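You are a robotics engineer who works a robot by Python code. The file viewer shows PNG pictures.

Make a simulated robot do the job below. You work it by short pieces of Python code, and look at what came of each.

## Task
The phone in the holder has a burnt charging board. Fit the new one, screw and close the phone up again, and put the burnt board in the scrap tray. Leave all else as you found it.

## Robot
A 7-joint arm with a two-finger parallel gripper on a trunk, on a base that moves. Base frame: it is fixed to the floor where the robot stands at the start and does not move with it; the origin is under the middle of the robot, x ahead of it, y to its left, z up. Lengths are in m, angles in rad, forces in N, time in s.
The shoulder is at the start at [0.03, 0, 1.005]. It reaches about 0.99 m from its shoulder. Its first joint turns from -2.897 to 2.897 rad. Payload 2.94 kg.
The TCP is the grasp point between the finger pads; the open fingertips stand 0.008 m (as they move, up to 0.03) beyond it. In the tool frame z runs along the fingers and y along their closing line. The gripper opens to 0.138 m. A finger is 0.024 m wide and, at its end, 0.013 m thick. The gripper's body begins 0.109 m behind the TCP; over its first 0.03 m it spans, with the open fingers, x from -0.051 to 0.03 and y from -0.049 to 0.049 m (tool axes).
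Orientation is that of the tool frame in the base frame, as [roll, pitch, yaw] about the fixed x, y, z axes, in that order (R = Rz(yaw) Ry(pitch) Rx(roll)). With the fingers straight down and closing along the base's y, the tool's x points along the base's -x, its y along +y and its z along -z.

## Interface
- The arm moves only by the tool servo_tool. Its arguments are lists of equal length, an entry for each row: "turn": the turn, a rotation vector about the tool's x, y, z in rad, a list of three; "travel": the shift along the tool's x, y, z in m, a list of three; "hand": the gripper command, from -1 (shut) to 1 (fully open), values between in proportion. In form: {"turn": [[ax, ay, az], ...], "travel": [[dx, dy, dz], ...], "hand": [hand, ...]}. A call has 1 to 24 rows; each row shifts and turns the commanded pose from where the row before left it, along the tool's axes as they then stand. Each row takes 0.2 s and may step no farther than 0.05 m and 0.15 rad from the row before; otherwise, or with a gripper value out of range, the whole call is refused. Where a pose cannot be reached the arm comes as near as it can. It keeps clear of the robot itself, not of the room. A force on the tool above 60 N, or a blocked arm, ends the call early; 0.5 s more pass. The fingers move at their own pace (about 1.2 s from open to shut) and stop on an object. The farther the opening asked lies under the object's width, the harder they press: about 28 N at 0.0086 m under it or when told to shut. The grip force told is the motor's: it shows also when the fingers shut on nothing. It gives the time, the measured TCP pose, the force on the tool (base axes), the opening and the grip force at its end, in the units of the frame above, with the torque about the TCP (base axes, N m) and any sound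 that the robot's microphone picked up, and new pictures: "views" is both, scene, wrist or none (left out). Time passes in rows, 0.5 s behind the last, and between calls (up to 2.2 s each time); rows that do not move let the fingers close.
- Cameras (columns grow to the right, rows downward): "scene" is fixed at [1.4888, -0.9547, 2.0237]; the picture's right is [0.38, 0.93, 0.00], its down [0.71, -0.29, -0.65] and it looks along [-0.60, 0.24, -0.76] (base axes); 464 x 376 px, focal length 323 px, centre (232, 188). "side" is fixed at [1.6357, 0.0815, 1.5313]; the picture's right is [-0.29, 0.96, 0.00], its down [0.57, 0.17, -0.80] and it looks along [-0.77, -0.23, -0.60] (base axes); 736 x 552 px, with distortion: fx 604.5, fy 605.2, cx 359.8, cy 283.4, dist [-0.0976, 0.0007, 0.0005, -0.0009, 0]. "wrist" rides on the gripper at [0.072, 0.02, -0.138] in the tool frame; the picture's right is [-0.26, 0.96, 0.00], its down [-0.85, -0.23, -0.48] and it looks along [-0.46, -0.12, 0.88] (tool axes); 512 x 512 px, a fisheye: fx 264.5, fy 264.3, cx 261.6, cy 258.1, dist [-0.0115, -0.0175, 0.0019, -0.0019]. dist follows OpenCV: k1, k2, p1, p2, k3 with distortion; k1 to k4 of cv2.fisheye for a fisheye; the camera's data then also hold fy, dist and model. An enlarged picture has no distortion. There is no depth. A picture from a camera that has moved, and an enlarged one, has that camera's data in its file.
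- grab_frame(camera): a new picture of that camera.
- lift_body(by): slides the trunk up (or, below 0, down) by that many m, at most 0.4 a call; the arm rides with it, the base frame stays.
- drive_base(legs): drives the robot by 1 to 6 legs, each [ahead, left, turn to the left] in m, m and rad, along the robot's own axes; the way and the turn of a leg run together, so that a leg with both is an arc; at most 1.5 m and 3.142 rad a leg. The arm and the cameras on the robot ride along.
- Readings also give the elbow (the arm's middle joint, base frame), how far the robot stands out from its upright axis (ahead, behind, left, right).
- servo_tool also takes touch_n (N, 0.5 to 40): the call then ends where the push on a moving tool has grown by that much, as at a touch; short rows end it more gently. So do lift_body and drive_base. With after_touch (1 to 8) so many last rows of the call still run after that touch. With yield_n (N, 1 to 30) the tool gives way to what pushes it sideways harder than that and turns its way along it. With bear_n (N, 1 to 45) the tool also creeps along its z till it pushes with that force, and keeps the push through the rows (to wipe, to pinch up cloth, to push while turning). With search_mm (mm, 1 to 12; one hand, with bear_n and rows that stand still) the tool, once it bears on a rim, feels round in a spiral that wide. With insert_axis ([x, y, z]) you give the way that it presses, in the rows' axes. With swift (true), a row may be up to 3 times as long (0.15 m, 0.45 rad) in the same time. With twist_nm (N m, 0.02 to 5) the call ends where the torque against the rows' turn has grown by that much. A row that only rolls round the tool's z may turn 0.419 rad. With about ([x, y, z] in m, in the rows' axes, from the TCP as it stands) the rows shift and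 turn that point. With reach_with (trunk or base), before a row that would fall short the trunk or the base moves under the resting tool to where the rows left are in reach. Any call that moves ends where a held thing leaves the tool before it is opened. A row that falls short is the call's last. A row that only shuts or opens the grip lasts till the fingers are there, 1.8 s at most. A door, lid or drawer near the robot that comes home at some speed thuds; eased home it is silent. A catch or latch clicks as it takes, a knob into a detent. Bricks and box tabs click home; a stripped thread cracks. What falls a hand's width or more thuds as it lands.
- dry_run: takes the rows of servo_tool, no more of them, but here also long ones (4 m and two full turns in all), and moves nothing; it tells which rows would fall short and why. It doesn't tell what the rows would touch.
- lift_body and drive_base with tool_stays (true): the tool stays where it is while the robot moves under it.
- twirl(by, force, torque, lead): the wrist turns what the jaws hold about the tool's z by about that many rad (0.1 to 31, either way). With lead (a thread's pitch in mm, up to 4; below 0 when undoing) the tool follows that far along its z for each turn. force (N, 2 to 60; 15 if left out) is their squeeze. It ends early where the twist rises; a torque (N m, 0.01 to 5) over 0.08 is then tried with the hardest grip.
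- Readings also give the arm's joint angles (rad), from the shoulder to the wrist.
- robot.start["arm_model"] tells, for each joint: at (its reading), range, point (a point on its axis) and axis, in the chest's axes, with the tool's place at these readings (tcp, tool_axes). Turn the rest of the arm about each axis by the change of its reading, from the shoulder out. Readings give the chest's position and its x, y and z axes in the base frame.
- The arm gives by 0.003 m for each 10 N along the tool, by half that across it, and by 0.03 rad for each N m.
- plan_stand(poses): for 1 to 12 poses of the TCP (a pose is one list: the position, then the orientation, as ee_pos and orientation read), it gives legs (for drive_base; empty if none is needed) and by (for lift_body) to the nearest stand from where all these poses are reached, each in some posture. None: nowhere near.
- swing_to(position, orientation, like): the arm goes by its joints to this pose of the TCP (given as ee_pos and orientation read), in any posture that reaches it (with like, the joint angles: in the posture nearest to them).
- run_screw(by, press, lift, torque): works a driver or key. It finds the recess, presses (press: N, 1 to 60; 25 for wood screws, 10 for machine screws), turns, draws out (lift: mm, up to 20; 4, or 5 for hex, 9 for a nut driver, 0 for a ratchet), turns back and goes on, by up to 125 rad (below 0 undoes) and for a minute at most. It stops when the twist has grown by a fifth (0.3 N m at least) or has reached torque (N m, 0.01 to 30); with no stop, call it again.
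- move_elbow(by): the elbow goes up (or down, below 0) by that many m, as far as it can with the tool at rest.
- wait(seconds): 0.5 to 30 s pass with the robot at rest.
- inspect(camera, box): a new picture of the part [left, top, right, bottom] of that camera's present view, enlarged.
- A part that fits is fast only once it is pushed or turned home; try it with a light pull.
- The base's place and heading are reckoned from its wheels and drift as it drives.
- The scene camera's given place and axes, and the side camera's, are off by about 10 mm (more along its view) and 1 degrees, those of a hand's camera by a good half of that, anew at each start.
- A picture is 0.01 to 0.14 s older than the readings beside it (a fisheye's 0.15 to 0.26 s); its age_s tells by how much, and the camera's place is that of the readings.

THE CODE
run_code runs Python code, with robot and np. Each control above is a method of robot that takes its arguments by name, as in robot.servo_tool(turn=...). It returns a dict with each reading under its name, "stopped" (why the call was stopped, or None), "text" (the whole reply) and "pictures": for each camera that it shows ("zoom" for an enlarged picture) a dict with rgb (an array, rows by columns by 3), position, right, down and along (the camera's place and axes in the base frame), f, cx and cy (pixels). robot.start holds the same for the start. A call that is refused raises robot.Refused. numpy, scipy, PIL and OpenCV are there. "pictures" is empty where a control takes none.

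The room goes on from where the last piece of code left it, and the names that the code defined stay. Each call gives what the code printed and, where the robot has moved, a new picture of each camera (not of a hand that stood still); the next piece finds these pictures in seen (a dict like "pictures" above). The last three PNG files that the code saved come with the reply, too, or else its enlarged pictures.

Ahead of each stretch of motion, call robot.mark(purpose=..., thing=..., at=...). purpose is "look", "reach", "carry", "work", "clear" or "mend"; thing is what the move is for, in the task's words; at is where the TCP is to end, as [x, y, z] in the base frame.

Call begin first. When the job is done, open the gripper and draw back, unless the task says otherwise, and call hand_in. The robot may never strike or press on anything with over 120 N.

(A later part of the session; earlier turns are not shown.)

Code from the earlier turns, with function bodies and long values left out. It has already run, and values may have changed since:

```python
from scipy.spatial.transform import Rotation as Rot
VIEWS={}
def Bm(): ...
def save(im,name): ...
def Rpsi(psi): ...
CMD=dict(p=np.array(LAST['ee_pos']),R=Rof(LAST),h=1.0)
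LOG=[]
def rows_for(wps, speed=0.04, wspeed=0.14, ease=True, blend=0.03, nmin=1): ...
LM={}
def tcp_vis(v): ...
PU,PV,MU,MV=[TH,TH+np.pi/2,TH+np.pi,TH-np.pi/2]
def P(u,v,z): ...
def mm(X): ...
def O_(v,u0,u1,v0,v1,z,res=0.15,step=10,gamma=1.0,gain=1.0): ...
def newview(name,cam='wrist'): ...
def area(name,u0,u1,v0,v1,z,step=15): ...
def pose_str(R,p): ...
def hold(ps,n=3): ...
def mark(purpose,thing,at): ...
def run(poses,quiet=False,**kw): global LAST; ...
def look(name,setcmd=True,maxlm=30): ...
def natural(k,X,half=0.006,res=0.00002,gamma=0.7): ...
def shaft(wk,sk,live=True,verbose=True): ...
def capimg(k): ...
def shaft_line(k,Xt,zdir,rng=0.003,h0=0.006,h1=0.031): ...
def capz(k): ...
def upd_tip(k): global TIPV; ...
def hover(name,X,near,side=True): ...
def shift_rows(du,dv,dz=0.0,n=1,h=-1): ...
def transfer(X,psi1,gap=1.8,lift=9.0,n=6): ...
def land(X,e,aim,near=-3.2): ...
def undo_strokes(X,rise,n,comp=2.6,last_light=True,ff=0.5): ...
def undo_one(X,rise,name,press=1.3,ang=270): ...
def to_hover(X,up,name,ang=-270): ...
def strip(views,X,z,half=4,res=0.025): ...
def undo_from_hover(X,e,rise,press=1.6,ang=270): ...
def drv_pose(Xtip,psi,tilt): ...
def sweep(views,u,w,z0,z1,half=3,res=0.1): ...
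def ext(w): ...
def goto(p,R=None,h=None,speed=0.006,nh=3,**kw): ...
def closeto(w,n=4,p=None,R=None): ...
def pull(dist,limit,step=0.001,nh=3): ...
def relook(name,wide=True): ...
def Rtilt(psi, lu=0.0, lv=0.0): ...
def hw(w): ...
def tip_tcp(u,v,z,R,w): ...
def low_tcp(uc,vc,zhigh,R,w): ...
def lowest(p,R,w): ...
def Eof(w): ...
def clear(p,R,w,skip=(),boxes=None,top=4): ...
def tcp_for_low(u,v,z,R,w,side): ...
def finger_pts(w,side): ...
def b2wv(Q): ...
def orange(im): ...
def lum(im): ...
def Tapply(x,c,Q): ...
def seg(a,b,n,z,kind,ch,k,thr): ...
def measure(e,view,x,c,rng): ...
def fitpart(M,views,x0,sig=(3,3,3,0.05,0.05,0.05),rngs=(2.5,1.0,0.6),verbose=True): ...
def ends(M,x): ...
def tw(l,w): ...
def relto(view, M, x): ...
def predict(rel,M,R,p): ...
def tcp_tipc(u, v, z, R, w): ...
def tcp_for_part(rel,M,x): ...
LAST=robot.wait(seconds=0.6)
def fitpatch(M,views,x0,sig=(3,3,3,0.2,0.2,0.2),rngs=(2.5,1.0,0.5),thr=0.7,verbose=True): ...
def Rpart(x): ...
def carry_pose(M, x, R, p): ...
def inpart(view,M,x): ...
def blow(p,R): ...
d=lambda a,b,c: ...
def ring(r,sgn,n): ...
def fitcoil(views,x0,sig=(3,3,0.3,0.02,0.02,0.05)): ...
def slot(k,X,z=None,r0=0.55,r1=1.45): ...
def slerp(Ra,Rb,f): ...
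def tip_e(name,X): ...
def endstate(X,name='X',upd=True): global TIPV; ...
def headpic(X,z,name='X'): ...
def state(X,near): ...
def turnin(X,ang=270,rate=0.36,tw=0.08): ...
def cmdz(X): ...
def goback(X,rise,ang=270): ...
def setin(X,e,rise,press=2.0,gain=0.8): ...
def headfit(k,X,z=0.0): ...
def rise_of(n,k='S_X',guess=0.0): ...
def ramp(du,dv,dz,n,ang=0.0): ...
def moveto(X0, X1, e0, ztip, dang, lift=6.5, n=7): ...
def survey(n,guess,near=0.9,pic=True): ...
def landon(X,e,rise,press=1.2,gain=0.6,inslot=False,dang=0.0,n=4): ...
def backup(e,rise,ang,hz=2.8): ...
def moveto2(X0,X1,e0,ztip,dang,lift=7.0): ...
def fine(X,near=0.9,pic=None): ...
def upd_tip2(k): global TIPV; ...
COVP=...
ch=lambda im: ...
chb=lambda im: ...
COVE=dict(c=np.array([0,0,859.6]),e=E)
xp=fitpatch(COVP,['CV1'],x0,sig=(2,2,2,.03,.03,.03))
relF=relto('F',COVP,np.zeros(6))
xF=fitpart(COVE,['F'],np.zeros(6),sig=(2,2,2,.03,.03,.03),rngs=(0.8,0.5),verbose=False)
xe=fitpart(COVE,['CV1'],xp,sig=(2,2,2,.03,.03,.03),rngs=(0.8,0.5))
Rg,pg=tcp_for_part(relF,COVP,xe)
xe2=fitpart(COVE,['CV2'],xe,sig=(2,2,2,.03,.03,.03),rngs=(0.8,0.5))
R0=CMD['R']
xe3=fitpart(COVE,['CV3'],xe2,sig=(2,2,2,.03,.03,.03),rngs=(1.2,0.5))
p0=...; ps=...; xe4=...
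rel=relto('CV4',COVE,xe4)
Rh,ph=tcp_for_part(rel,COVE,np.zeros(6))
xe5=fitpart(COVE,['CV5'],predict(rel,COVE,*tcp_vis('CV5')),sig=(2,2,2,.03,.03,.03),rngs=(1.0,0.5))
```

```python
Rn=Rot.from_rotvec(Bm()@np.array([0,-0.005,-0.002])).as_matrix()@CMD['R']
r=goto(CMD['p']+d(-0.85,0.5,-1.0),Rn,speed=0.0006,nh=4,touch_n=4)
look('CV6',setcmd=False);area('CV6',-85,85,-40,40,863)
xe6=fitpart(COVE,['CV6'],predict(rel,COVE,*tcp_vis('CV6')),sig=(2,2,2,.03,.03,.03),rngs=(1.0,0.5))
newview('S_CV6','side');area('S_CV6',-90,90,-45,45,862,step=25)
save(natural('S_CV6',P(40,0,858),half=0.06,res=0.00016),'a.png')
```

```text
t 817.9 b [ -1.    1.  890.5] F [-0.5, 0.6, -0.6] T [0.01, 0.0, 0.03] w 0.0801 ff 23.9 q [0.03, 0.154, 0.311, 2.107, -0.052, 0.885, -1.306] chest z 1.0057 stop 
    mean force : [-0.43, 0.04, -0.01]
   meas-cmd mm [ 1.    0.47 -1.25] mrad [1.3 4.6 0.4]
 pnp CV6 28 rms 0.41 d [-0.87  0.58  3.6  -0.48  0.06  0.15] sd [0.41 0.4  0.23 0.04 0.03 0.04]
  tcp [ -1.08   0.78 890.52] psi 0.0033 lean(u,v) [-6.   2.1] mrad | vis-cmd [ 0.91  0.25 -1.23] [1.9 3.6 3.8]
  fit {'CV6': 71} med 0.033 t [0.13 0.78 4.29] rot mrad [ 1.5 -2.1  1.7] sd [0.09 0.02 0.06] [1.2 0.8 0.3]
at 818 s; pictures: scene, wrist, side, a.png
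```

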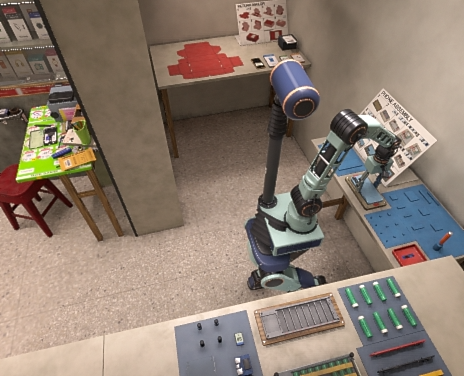

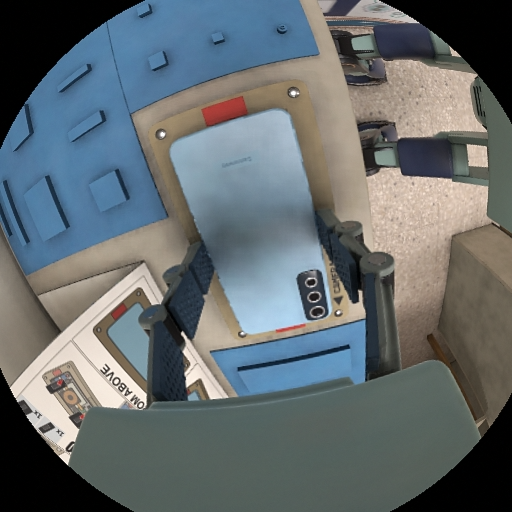

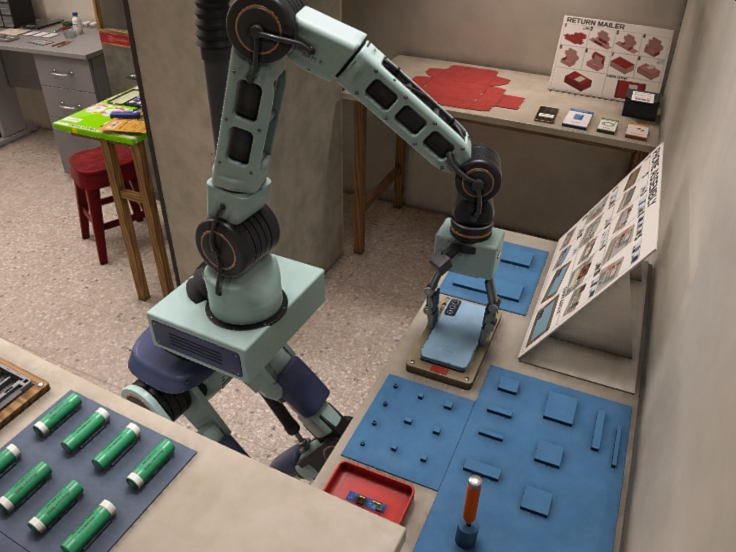

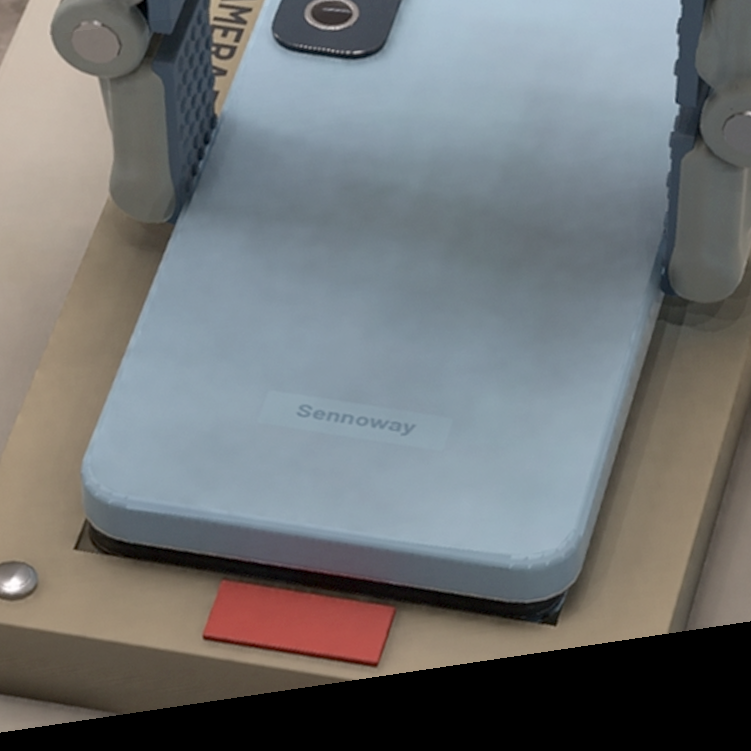

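```python
p0=CMD['p'].copy();R0=CMD['R'].copy();h=CMD['h']
ps=[(p0+d(-0.1,-0.7,-z),R0,h) for z in (0.4,1.0,1.6,2.2,2.8,3.3)]
r=run(hold(ps,3),touch_n=4)
look('CV7',setcmd=False);area('CV7',-85,85,-40,40,861)
xe7=fitpart(COVE,['CV7'],predict(rel,COVE,*tcp_vis('CV7')),sig=(2,2,2,.03,.03,.03),rngs=(1.0,0.5))
newview('S_CV7','side');area('S_CV7',-90,90,-45,45,860,step=25)
save(natural('S_CV7',P(40,0,858),half=0.06,res=0.00016),'a.png')
```

```text
t 819.9 b [ -1.5   0.1 888.4] F [0.2, 0.6, 0.3] T [-0.02, 0.05, -0.02] w 0.0801 ff 24.1 q [0.03, 0.157, 0.311, 2.114, -0.054, 0.874, -1.304] chest z 1.0057 stop 
    mean force : [-0.09, 0.11, 0.53]
   meas-cmd mm [ 0.63  0.29 -0.05] mrad [1.3 4.6 0.4]
 pnp CV7 28 rms 0.34 d [-0.37 -1.1   2.32 -0.16 -0.14 -0.69] sd [0.4  0.39 0.22 0.04 0.03 0.04]
  tcp [ -1.45  -0.03 887.41] psi 0.0033 lean(u,v) [-6.6  1.9] mrad | vis-cmd [ 0.64  0.14 -1.04] [1.7 4.3 3.9]
  fit {'CV7': 71} med 0.026 t [-0.32 -0.03  1.14] rot mrad [ 2.2 -0.8  1.8] sd [0.08 0.01 0.06] [1.2 0.8 0.3]
at 820 s; pictures: scene, wrist, side, a.png
```

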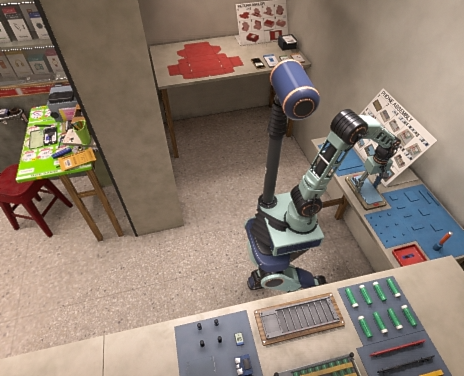

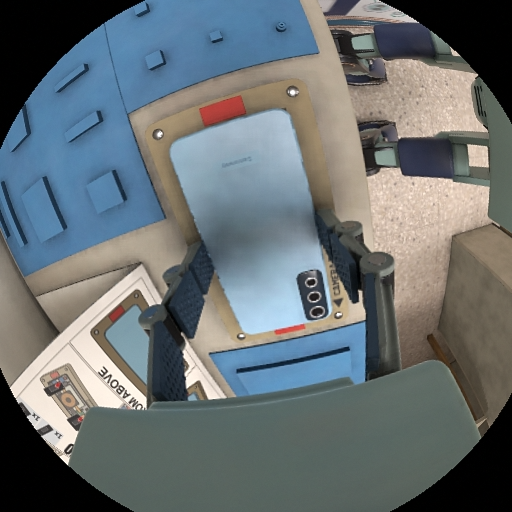

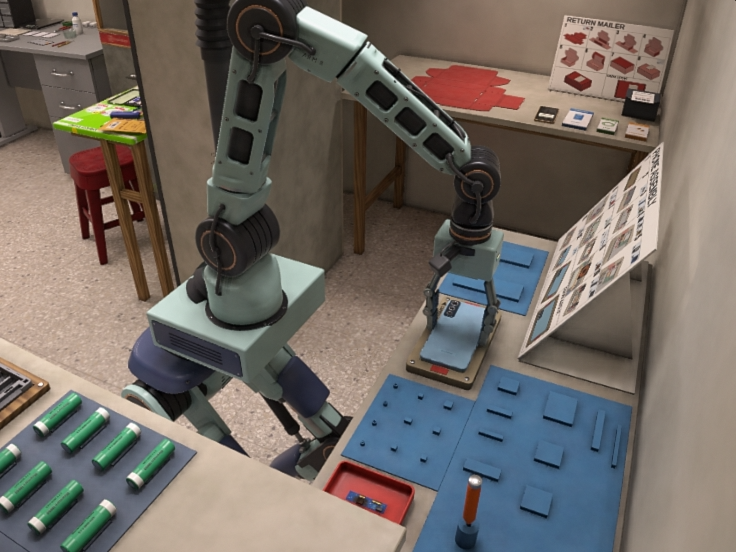

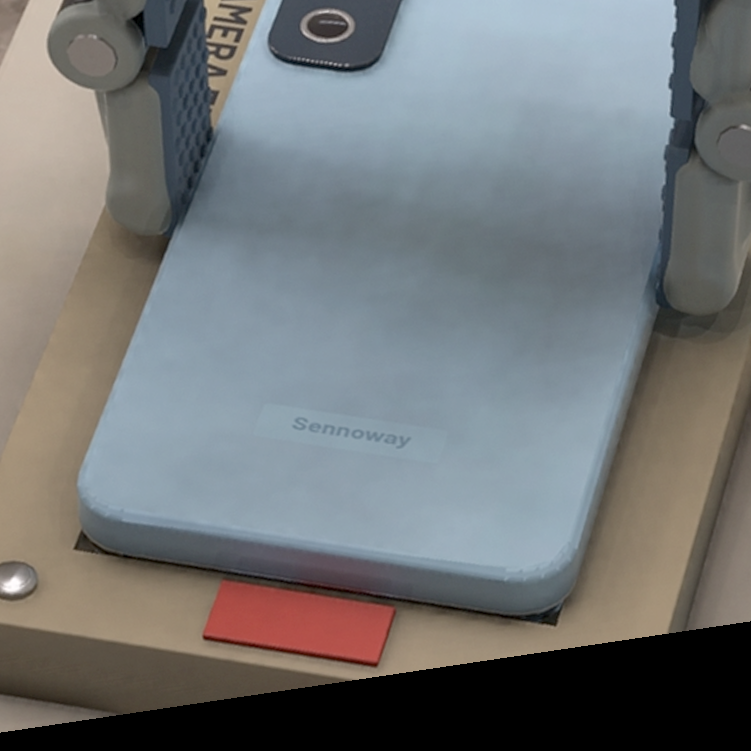

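```python
mark('work','press the back cover home',ph)
p0=CMD['p'].copy();R0=CMD['R'].copy();h=CMD['h']
ps=[(p0+d(0.2,0,-z),R0,h) for z in (0.8,1.6,2.4,3.2,4.0,4.8)]
r=run(hold(ps,3),touch_n=20)
look('CV8',setcmd=False);area('CV8',-85,85,-40,40,860)
xe8=fitpart(COVE,['CV8'],predict(rel,COVE,*tcp_vis('CV8')),sig=(2,2,2,.03,.03,.03),rngs=(1.0,0.5))
newview('S_CV8','side');area('S_CV8',-90,90,-45,45,860,step=25)
save(natural('S_CV8',P(40,0,858),half=0.06,res=0.00016),'a.png')
```

```text
t 821.9 b [ -0.4   0.9 885.6] F [-0.5, -0.6, 8.0] T [-0.02, 0.05, -0.01] w 0.0801 ff 24.4 q [0.03, 0.161, 0.311, 2.114, -0.056, 0.871, -1.304] chest z 1.0057 stop 
    mean force : [-0.1, -1.14, 7.52]
    heard : snap
   meas-cmd mm [1.53 1.06 1.95] mrad [3.3 4.6 0.4]
 pnp CV8 29 rms 0.38 d [-0.77  0.39  3.21 -0.75 -0.16  0.21] sd [0.39 0.37 0.2  0.03 0.03 0.04]
  tcp [ -1.24  -0.04 886.21] psi 0.0034 lean(u,v) [-6.8  2.5] mrad | vis-cmd [0.65 0.13 2.56] [2.3 4.5 3.9]
  fit {'CV8': 71} med 0.026 t [-0.1  -0.02 -0.07] rot mrad [ 2.5 -0.3  2. ] sd [0.08 0.01 0.06] [1.2 0.8 0.3]
at 822 s; pictures: scene, wrist, side, a.png
```

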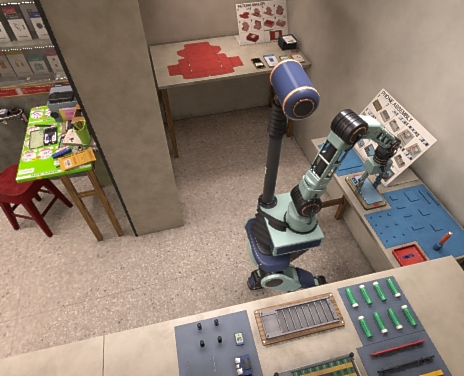

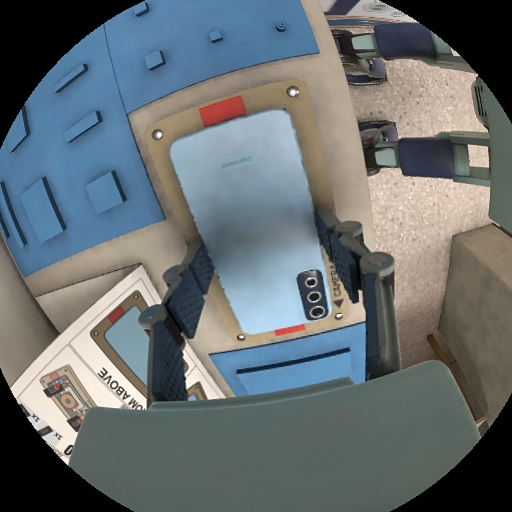

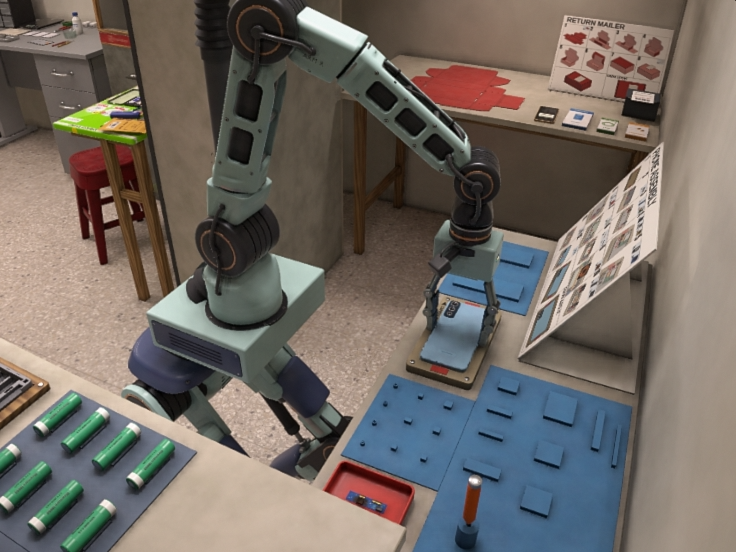

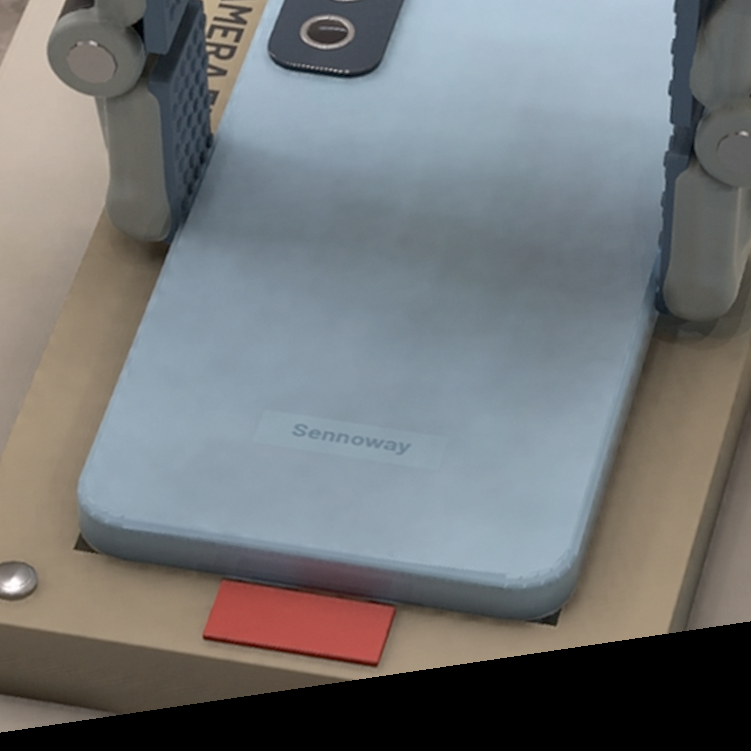

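```python
mark('work','light pull on the back cover',ph)
p0=CMD['p'].copy();R0=CMD['R'].copy();h=CMD['h']
r=run(hold([(p0+d(0,0,z),R0,h) for z in (0.9,1.7,2.1)],2))
F0=LAST.get('mean force',LAST['wrist_force'])[2]
if F0>-1.0:
    p0=CMD['p'].copy();dz=(F0+1.4)/3.3
    r=run(hold([(p0+d(0,0,dz*f),R0,h) for f in (0.33,0.66,1.0)],3),touch_n=float(max(1.0,F0+2.0)))
look('CV9',setcmd=False);area('CV9',-85,85,-40,40,860)
xe9=fitpart(COVE,['CV9'],predict(rel,COVE,*tcp_vis('CV9')),sig=(2,2,2,.03,.03,.03),rngs=(1.0,0.5))
newview('S_CV9','side');area('S_CV9',-90,90,-45,45,860,step=25)
save(natural('S_CV9',P(40,0,858),half=0.06,res=0.00024),'a.png')
```

```text
t 823.0 b [ -0.4   0.9 885.6] F [-1.1, 0.6, 5.3] T [-0.06, 0.01, -0.01] w 0.0801 ff 24.3 q [0.03, 0.161, 0.311, 2.114, -0.056, 0.871, -1.304] chest z 1.0057 stop 
    mean force : [0.14, -0.13, 4.82]
   meas-cmd mm [ 1.53  1.06 -0.15] mrad [3.3 4.6 0.4]
t 824.4 b [ -0.4   0.9 885.6] F [-0.5, -0.6, 0.5] T [0.02, 0.03, 0.0] w 0.0801 ff 23.6 q [0.03, 0.159, 0.311, 2.115, -0.054, 0.871, -1.304] chest z 1.0057 stop 
    mean force : [0.16, 0.13, 0.02]
   meas-cmd mm [ 1.53  1.06 -2.04] mrad [3.3 4.6 0.4]
 pnp CV9 29 rms 0.39 d [-0.85  0.42  3.19 -0.75 -0.15  0.24] sd [0.39 0.37 0.2  0.03 0.03 0.04]
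  tcp [ -1.24  -0.04 886.23] psi 0.0034 lean(u,v) [-6.8  2.3] mrad | vis-cmd [ 0.65  0.13 -1.41] [2.1 4.4 3.9]
  fit {'CV9': 71} med 0.025 t [-0.1  -0.02 -0.05] rot mrad [ 2.5 -0.2  2. ] sd [0.08 0.01 0.06] [1.2 0.8 0.3]
at 824 s; pictures: scene, wrist, side, a.png
```

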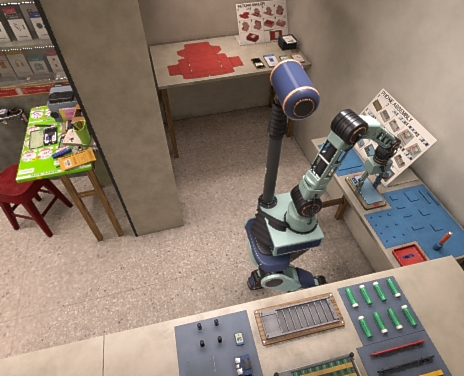

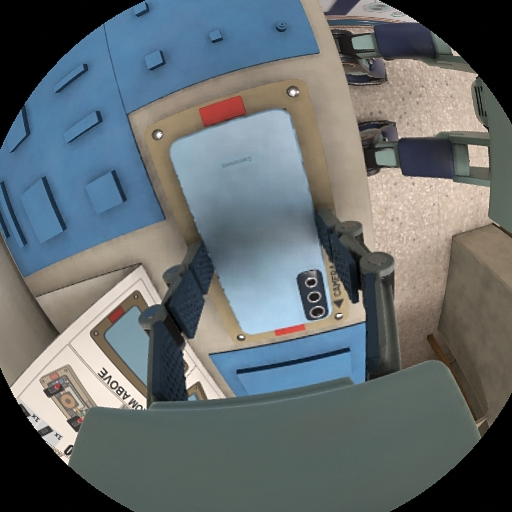

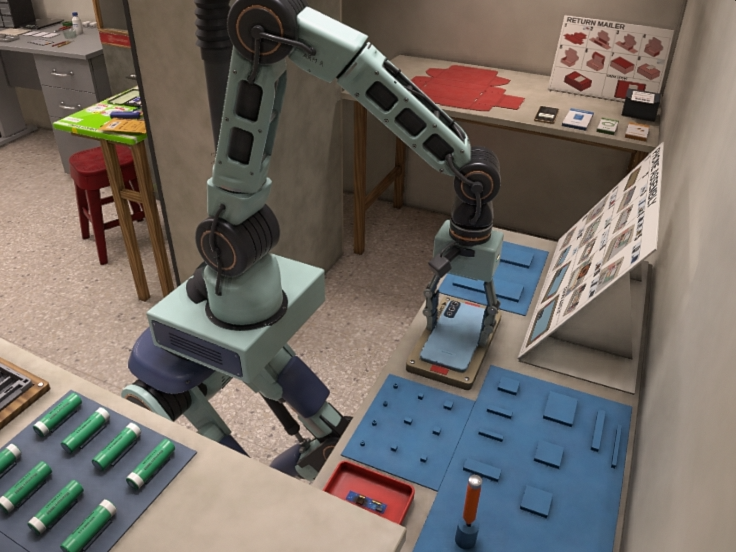

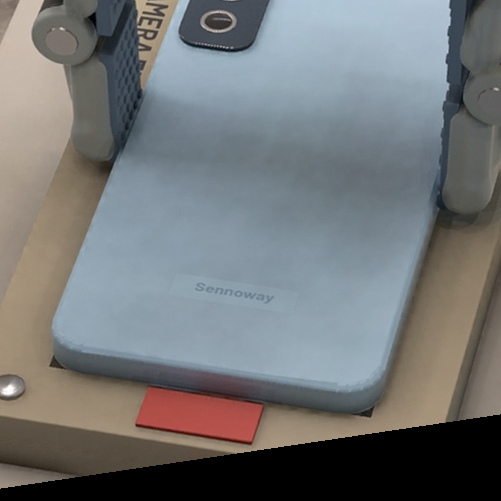

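```python
p0=CMD['p'].copy()
r=run(hold([(p0+d(0,0,z),R0,h) for z in (0.2,0.4,0.6)],3),touch_n=2.0)
look('CV10',setcmd=False);area('CV10',-85,85,-40,40,860)
xe10=fitpart(COVE,['CV10'],predict(rel,COVE,*tcp_vis('CV10')),sig=(2,2,2,.03,.03,.03),rngs=(1.0,0.5))
save(O_('CV10',-95,95,-50,50,859.6,0.3,10),'a.png')
```

```text
t 825.9 b [ -0.4   0.9 885.6] F [-0.4, 0.0, 0.0] T [0.02, 0.04, -0.01] w 0.0801 ff 23.7 q [0.03, 0.159, 0.311, 2.115, -0.054, 0.871, -1.304] chest z 1.0057 stop stopped in row 5: the force on the tool changed by as much as was asked; the commanded pose now lies on the ro
    mean force : [-2.12, 0.76, -0.37]
   meas-cmd mm [ 1.53  1.06 -2.04] mrad [3.3 4.6 0.4]
 pnp CV10 29 rms 0.40 d [-0.86  0.42  3.2  -0.75 -0.15  0.23] sd [0.39 0.37 0.2  0.03 0.03 0.04]
  tcp [ -1.24  -0.04 886.23] psi 0.0033 lean(u,v) [-6.8  2.3] mrad | vis-cmd [ 0.65  0.13 -1.41] [2.1 4.4 3.9]
  fit {'CV10': 71} med 0.021 t [-0.1  -0.02 -0.05] rot mrad [ 2.3 -0.2  2. ] sd [0.08 0.01 0.06] [1.2 0.8 0.3]
at 826 s; pictures: scene, wrist, side, a.png
```

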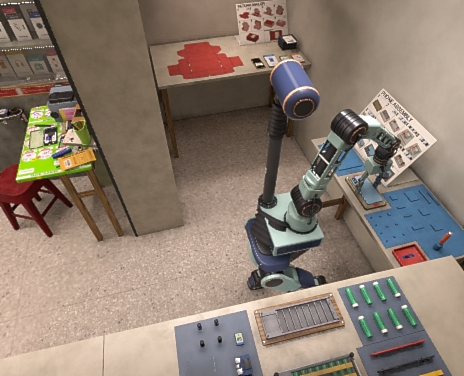

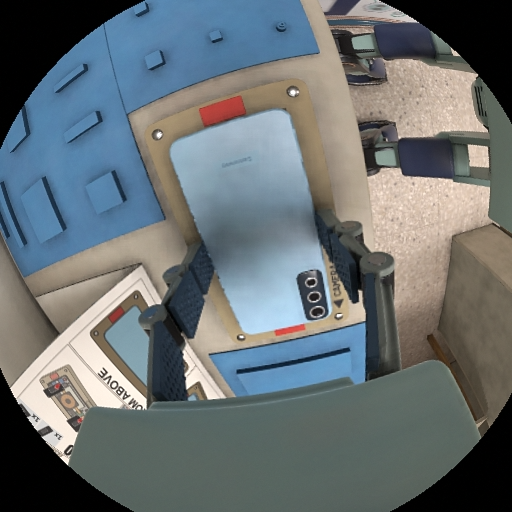

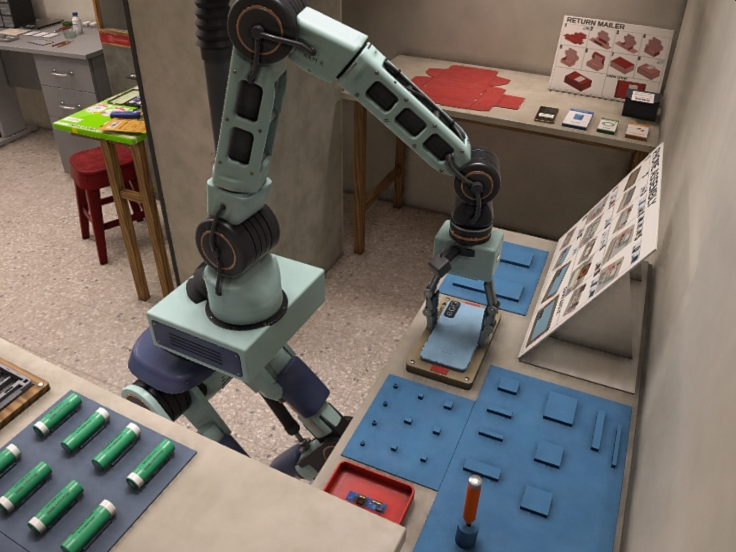

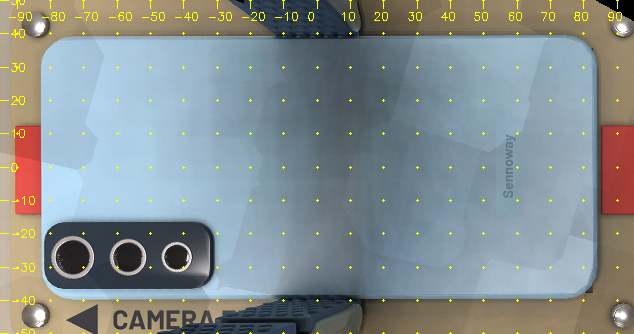

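```python
p0=CMD['p'].copy()+d(0,0,-0.5);R0=CMD['R'].copy()
tgt=P(0,-50,1020)
mark('clear','back cover of the phone',tgt)
r=run([(p0,R0,hw(96))]*2,quiet=True)
ps=rows_for([(p0+d(0,0,35),R0,hw(108)),(tgt,R0,1.0)],speed=0.035,blend=0.015)
r=run(hold(ps,3))
print([l[0].get('heard') for l in LOG[-6:]])
look('END',setcmd=False);area('END',-85,85,-40,40,860)
xend=fitpart(COVE,['END'],np.zeros(6),sig=(2,2,2,.03,.03,.03),rngs=(1.0,0.5))
newview('S_END','side');area('S_END',-90,90,-45,45,858,step=25)
fitpatch(COVP,['END','S_END'],np.zeros(6),sig=(2,2,2,.01,.03,.03),rngs=(1.0,0.5))
print([k for k in VIEWS if k.startswith('S')][:12])
save(np.hstack([natural(k,P(10,0,856),half=0.08,res=0.00025) for k in ('S0','S_END')]),'a.png')
save(np.ascontiguousarray(robot.inspect(camera='side',box=[300,360,640,552])['pictures']['zoom']['rgb']),'b.png')
save(np.hstack([np.ascontiguousarray(robot.start['pictures']['side']['rgb']),robot.grab_frame(camera='side')['pictures']['side']['rgb']]),'c.png')
```

```text
t 829.4 b [   3.4  -51.2 1019. ] F [0.0, -0.3, 0.7] T [-0.05, 0.01, 0.0] w 0.1382 ff 0.2 q [-0.353, -0.14, -0.068, 2.026, 0.0, 1.244, -1.33] chest z 1.006 stop 
    mean force : [0.07, 0.33, 0.2]
   meas-cmd mm [ 3.35 -1.23 -1.  ] mrad [ 3.4  8.6 -1.6]
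['snap', None, None, None, None, None]
 pnp END 39 rms 0.44 d [ 2.37  0.16  4.8  -0.43  0.4  -0.21] sd [0.63 0.55 0.27 0.12 0.11 0.09]
  tcp [   2.74  -50.73 1018.3 ] psi 0.0035 lean(u,v) [-11.2   6.7] mrad | vis-cmd [ 2.74 -0.73 -1.7 ] [6.5 8.9 4. ]
  fit {'END': 69} med 0.032 t [-0.13 -0.49  1.22] rot mrad [2.  3.3 2.9] sd [0.14 0.04 0.2 ] [2.4 1.4 0.4]
  patchfit {'END': 6, 'S_END': 6} med 0.72 t [ 0.07 -0.02  0.16] rot mrad [-0.6  0.4  2.1] sd [0.03 0.03 0.14] [8.8 2.3 0.5]
['S0', 'S_C', 'S_D', 'S_E', 'S_F', 'S_G', 'S_H', 'S_J', 'S_K', 'S_L', 'S_M', 'S_N']
at 829 s; pictures: scene, wrist, side, a.png, b.png, c.png
```

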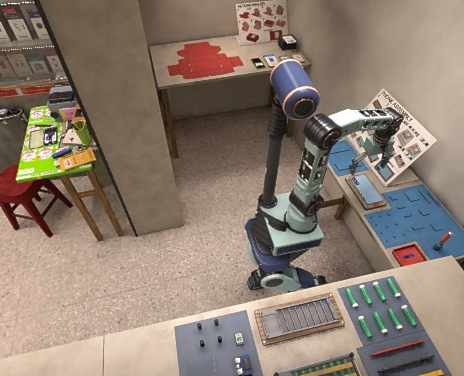

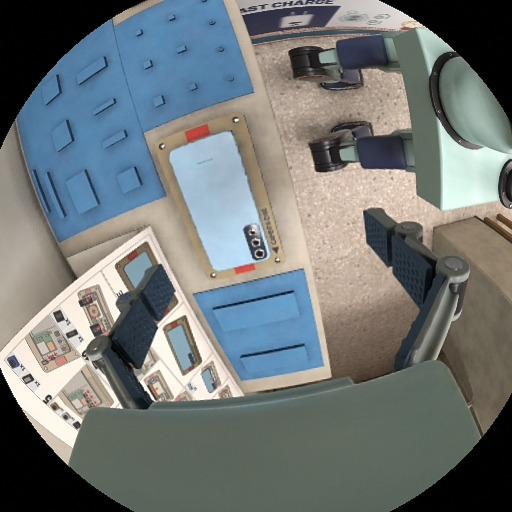

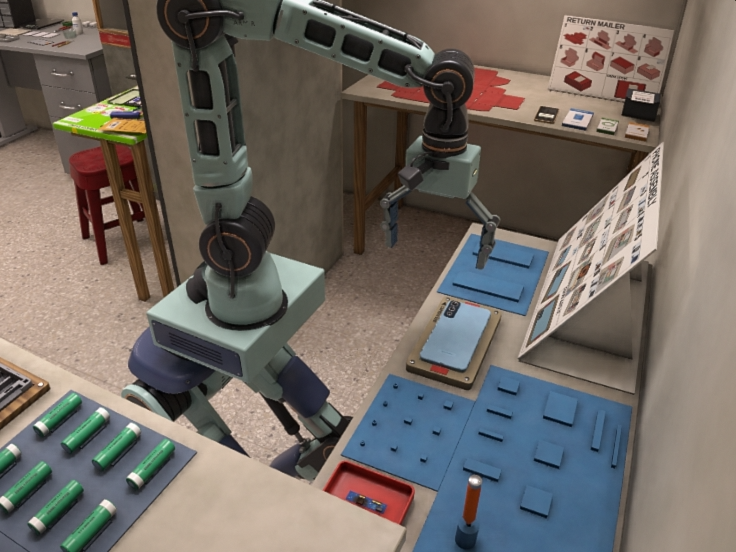

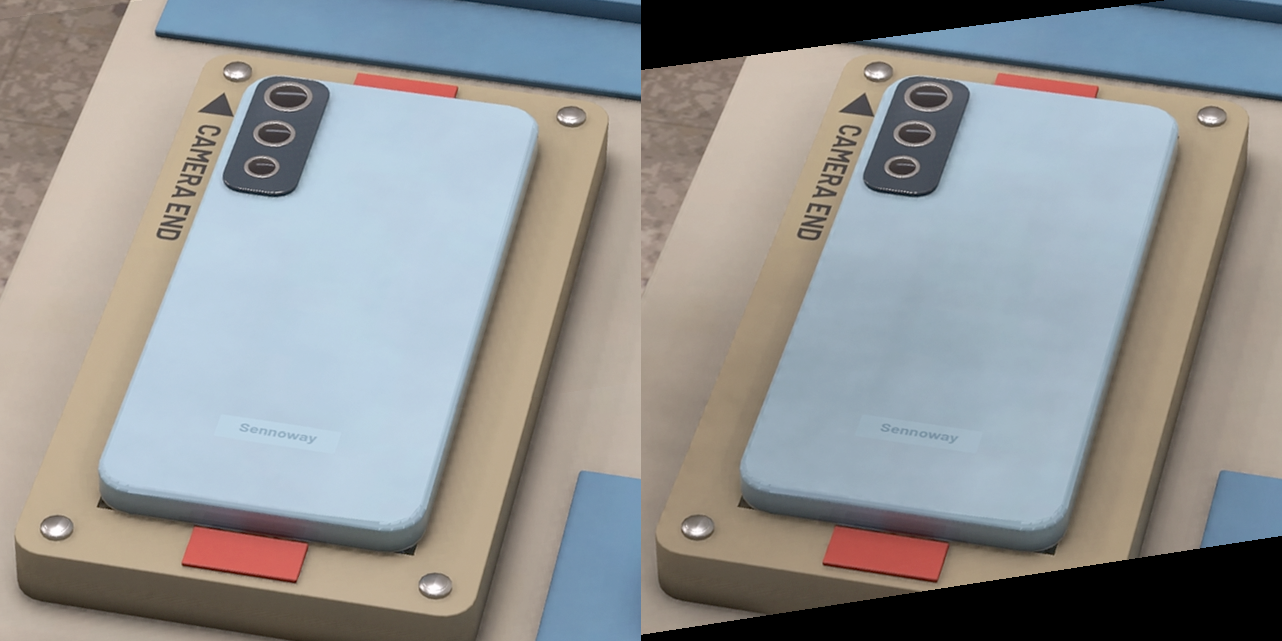

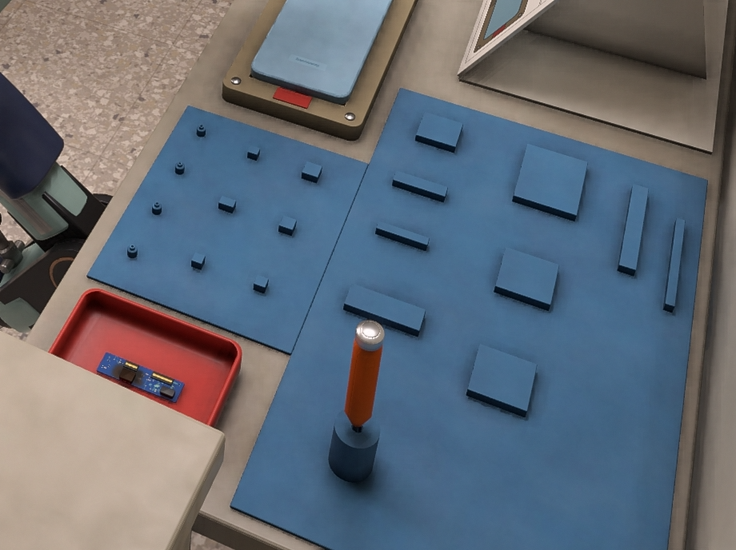

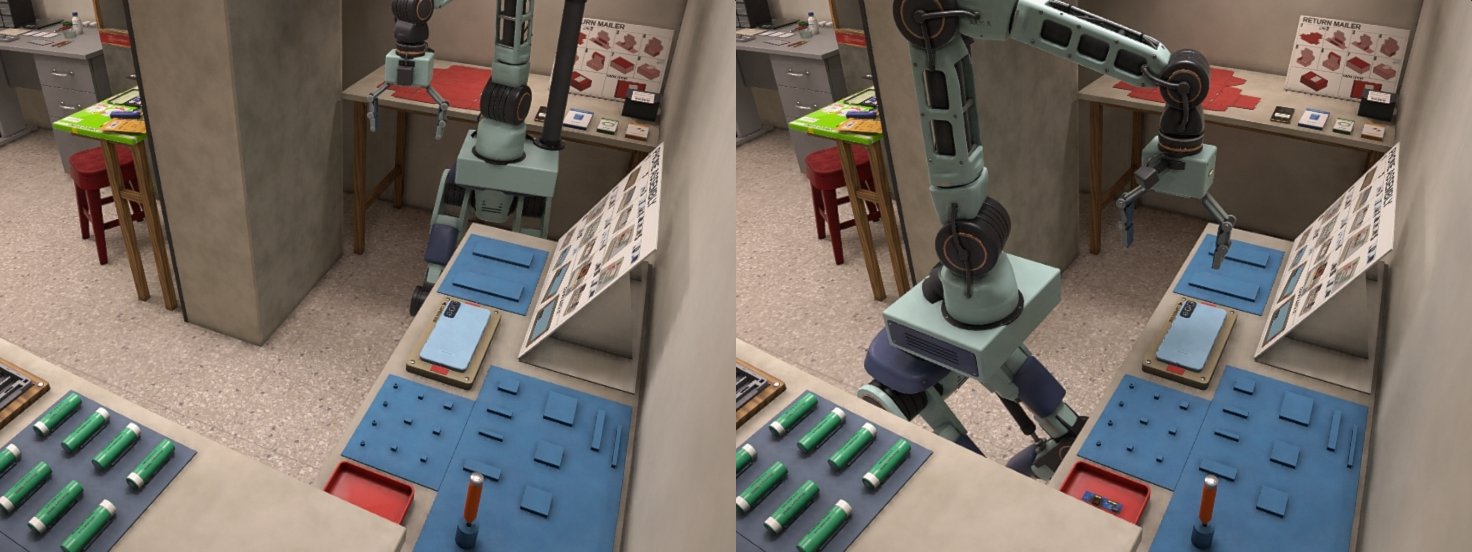

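Request:
hand_in()

```text
Handed in.
```

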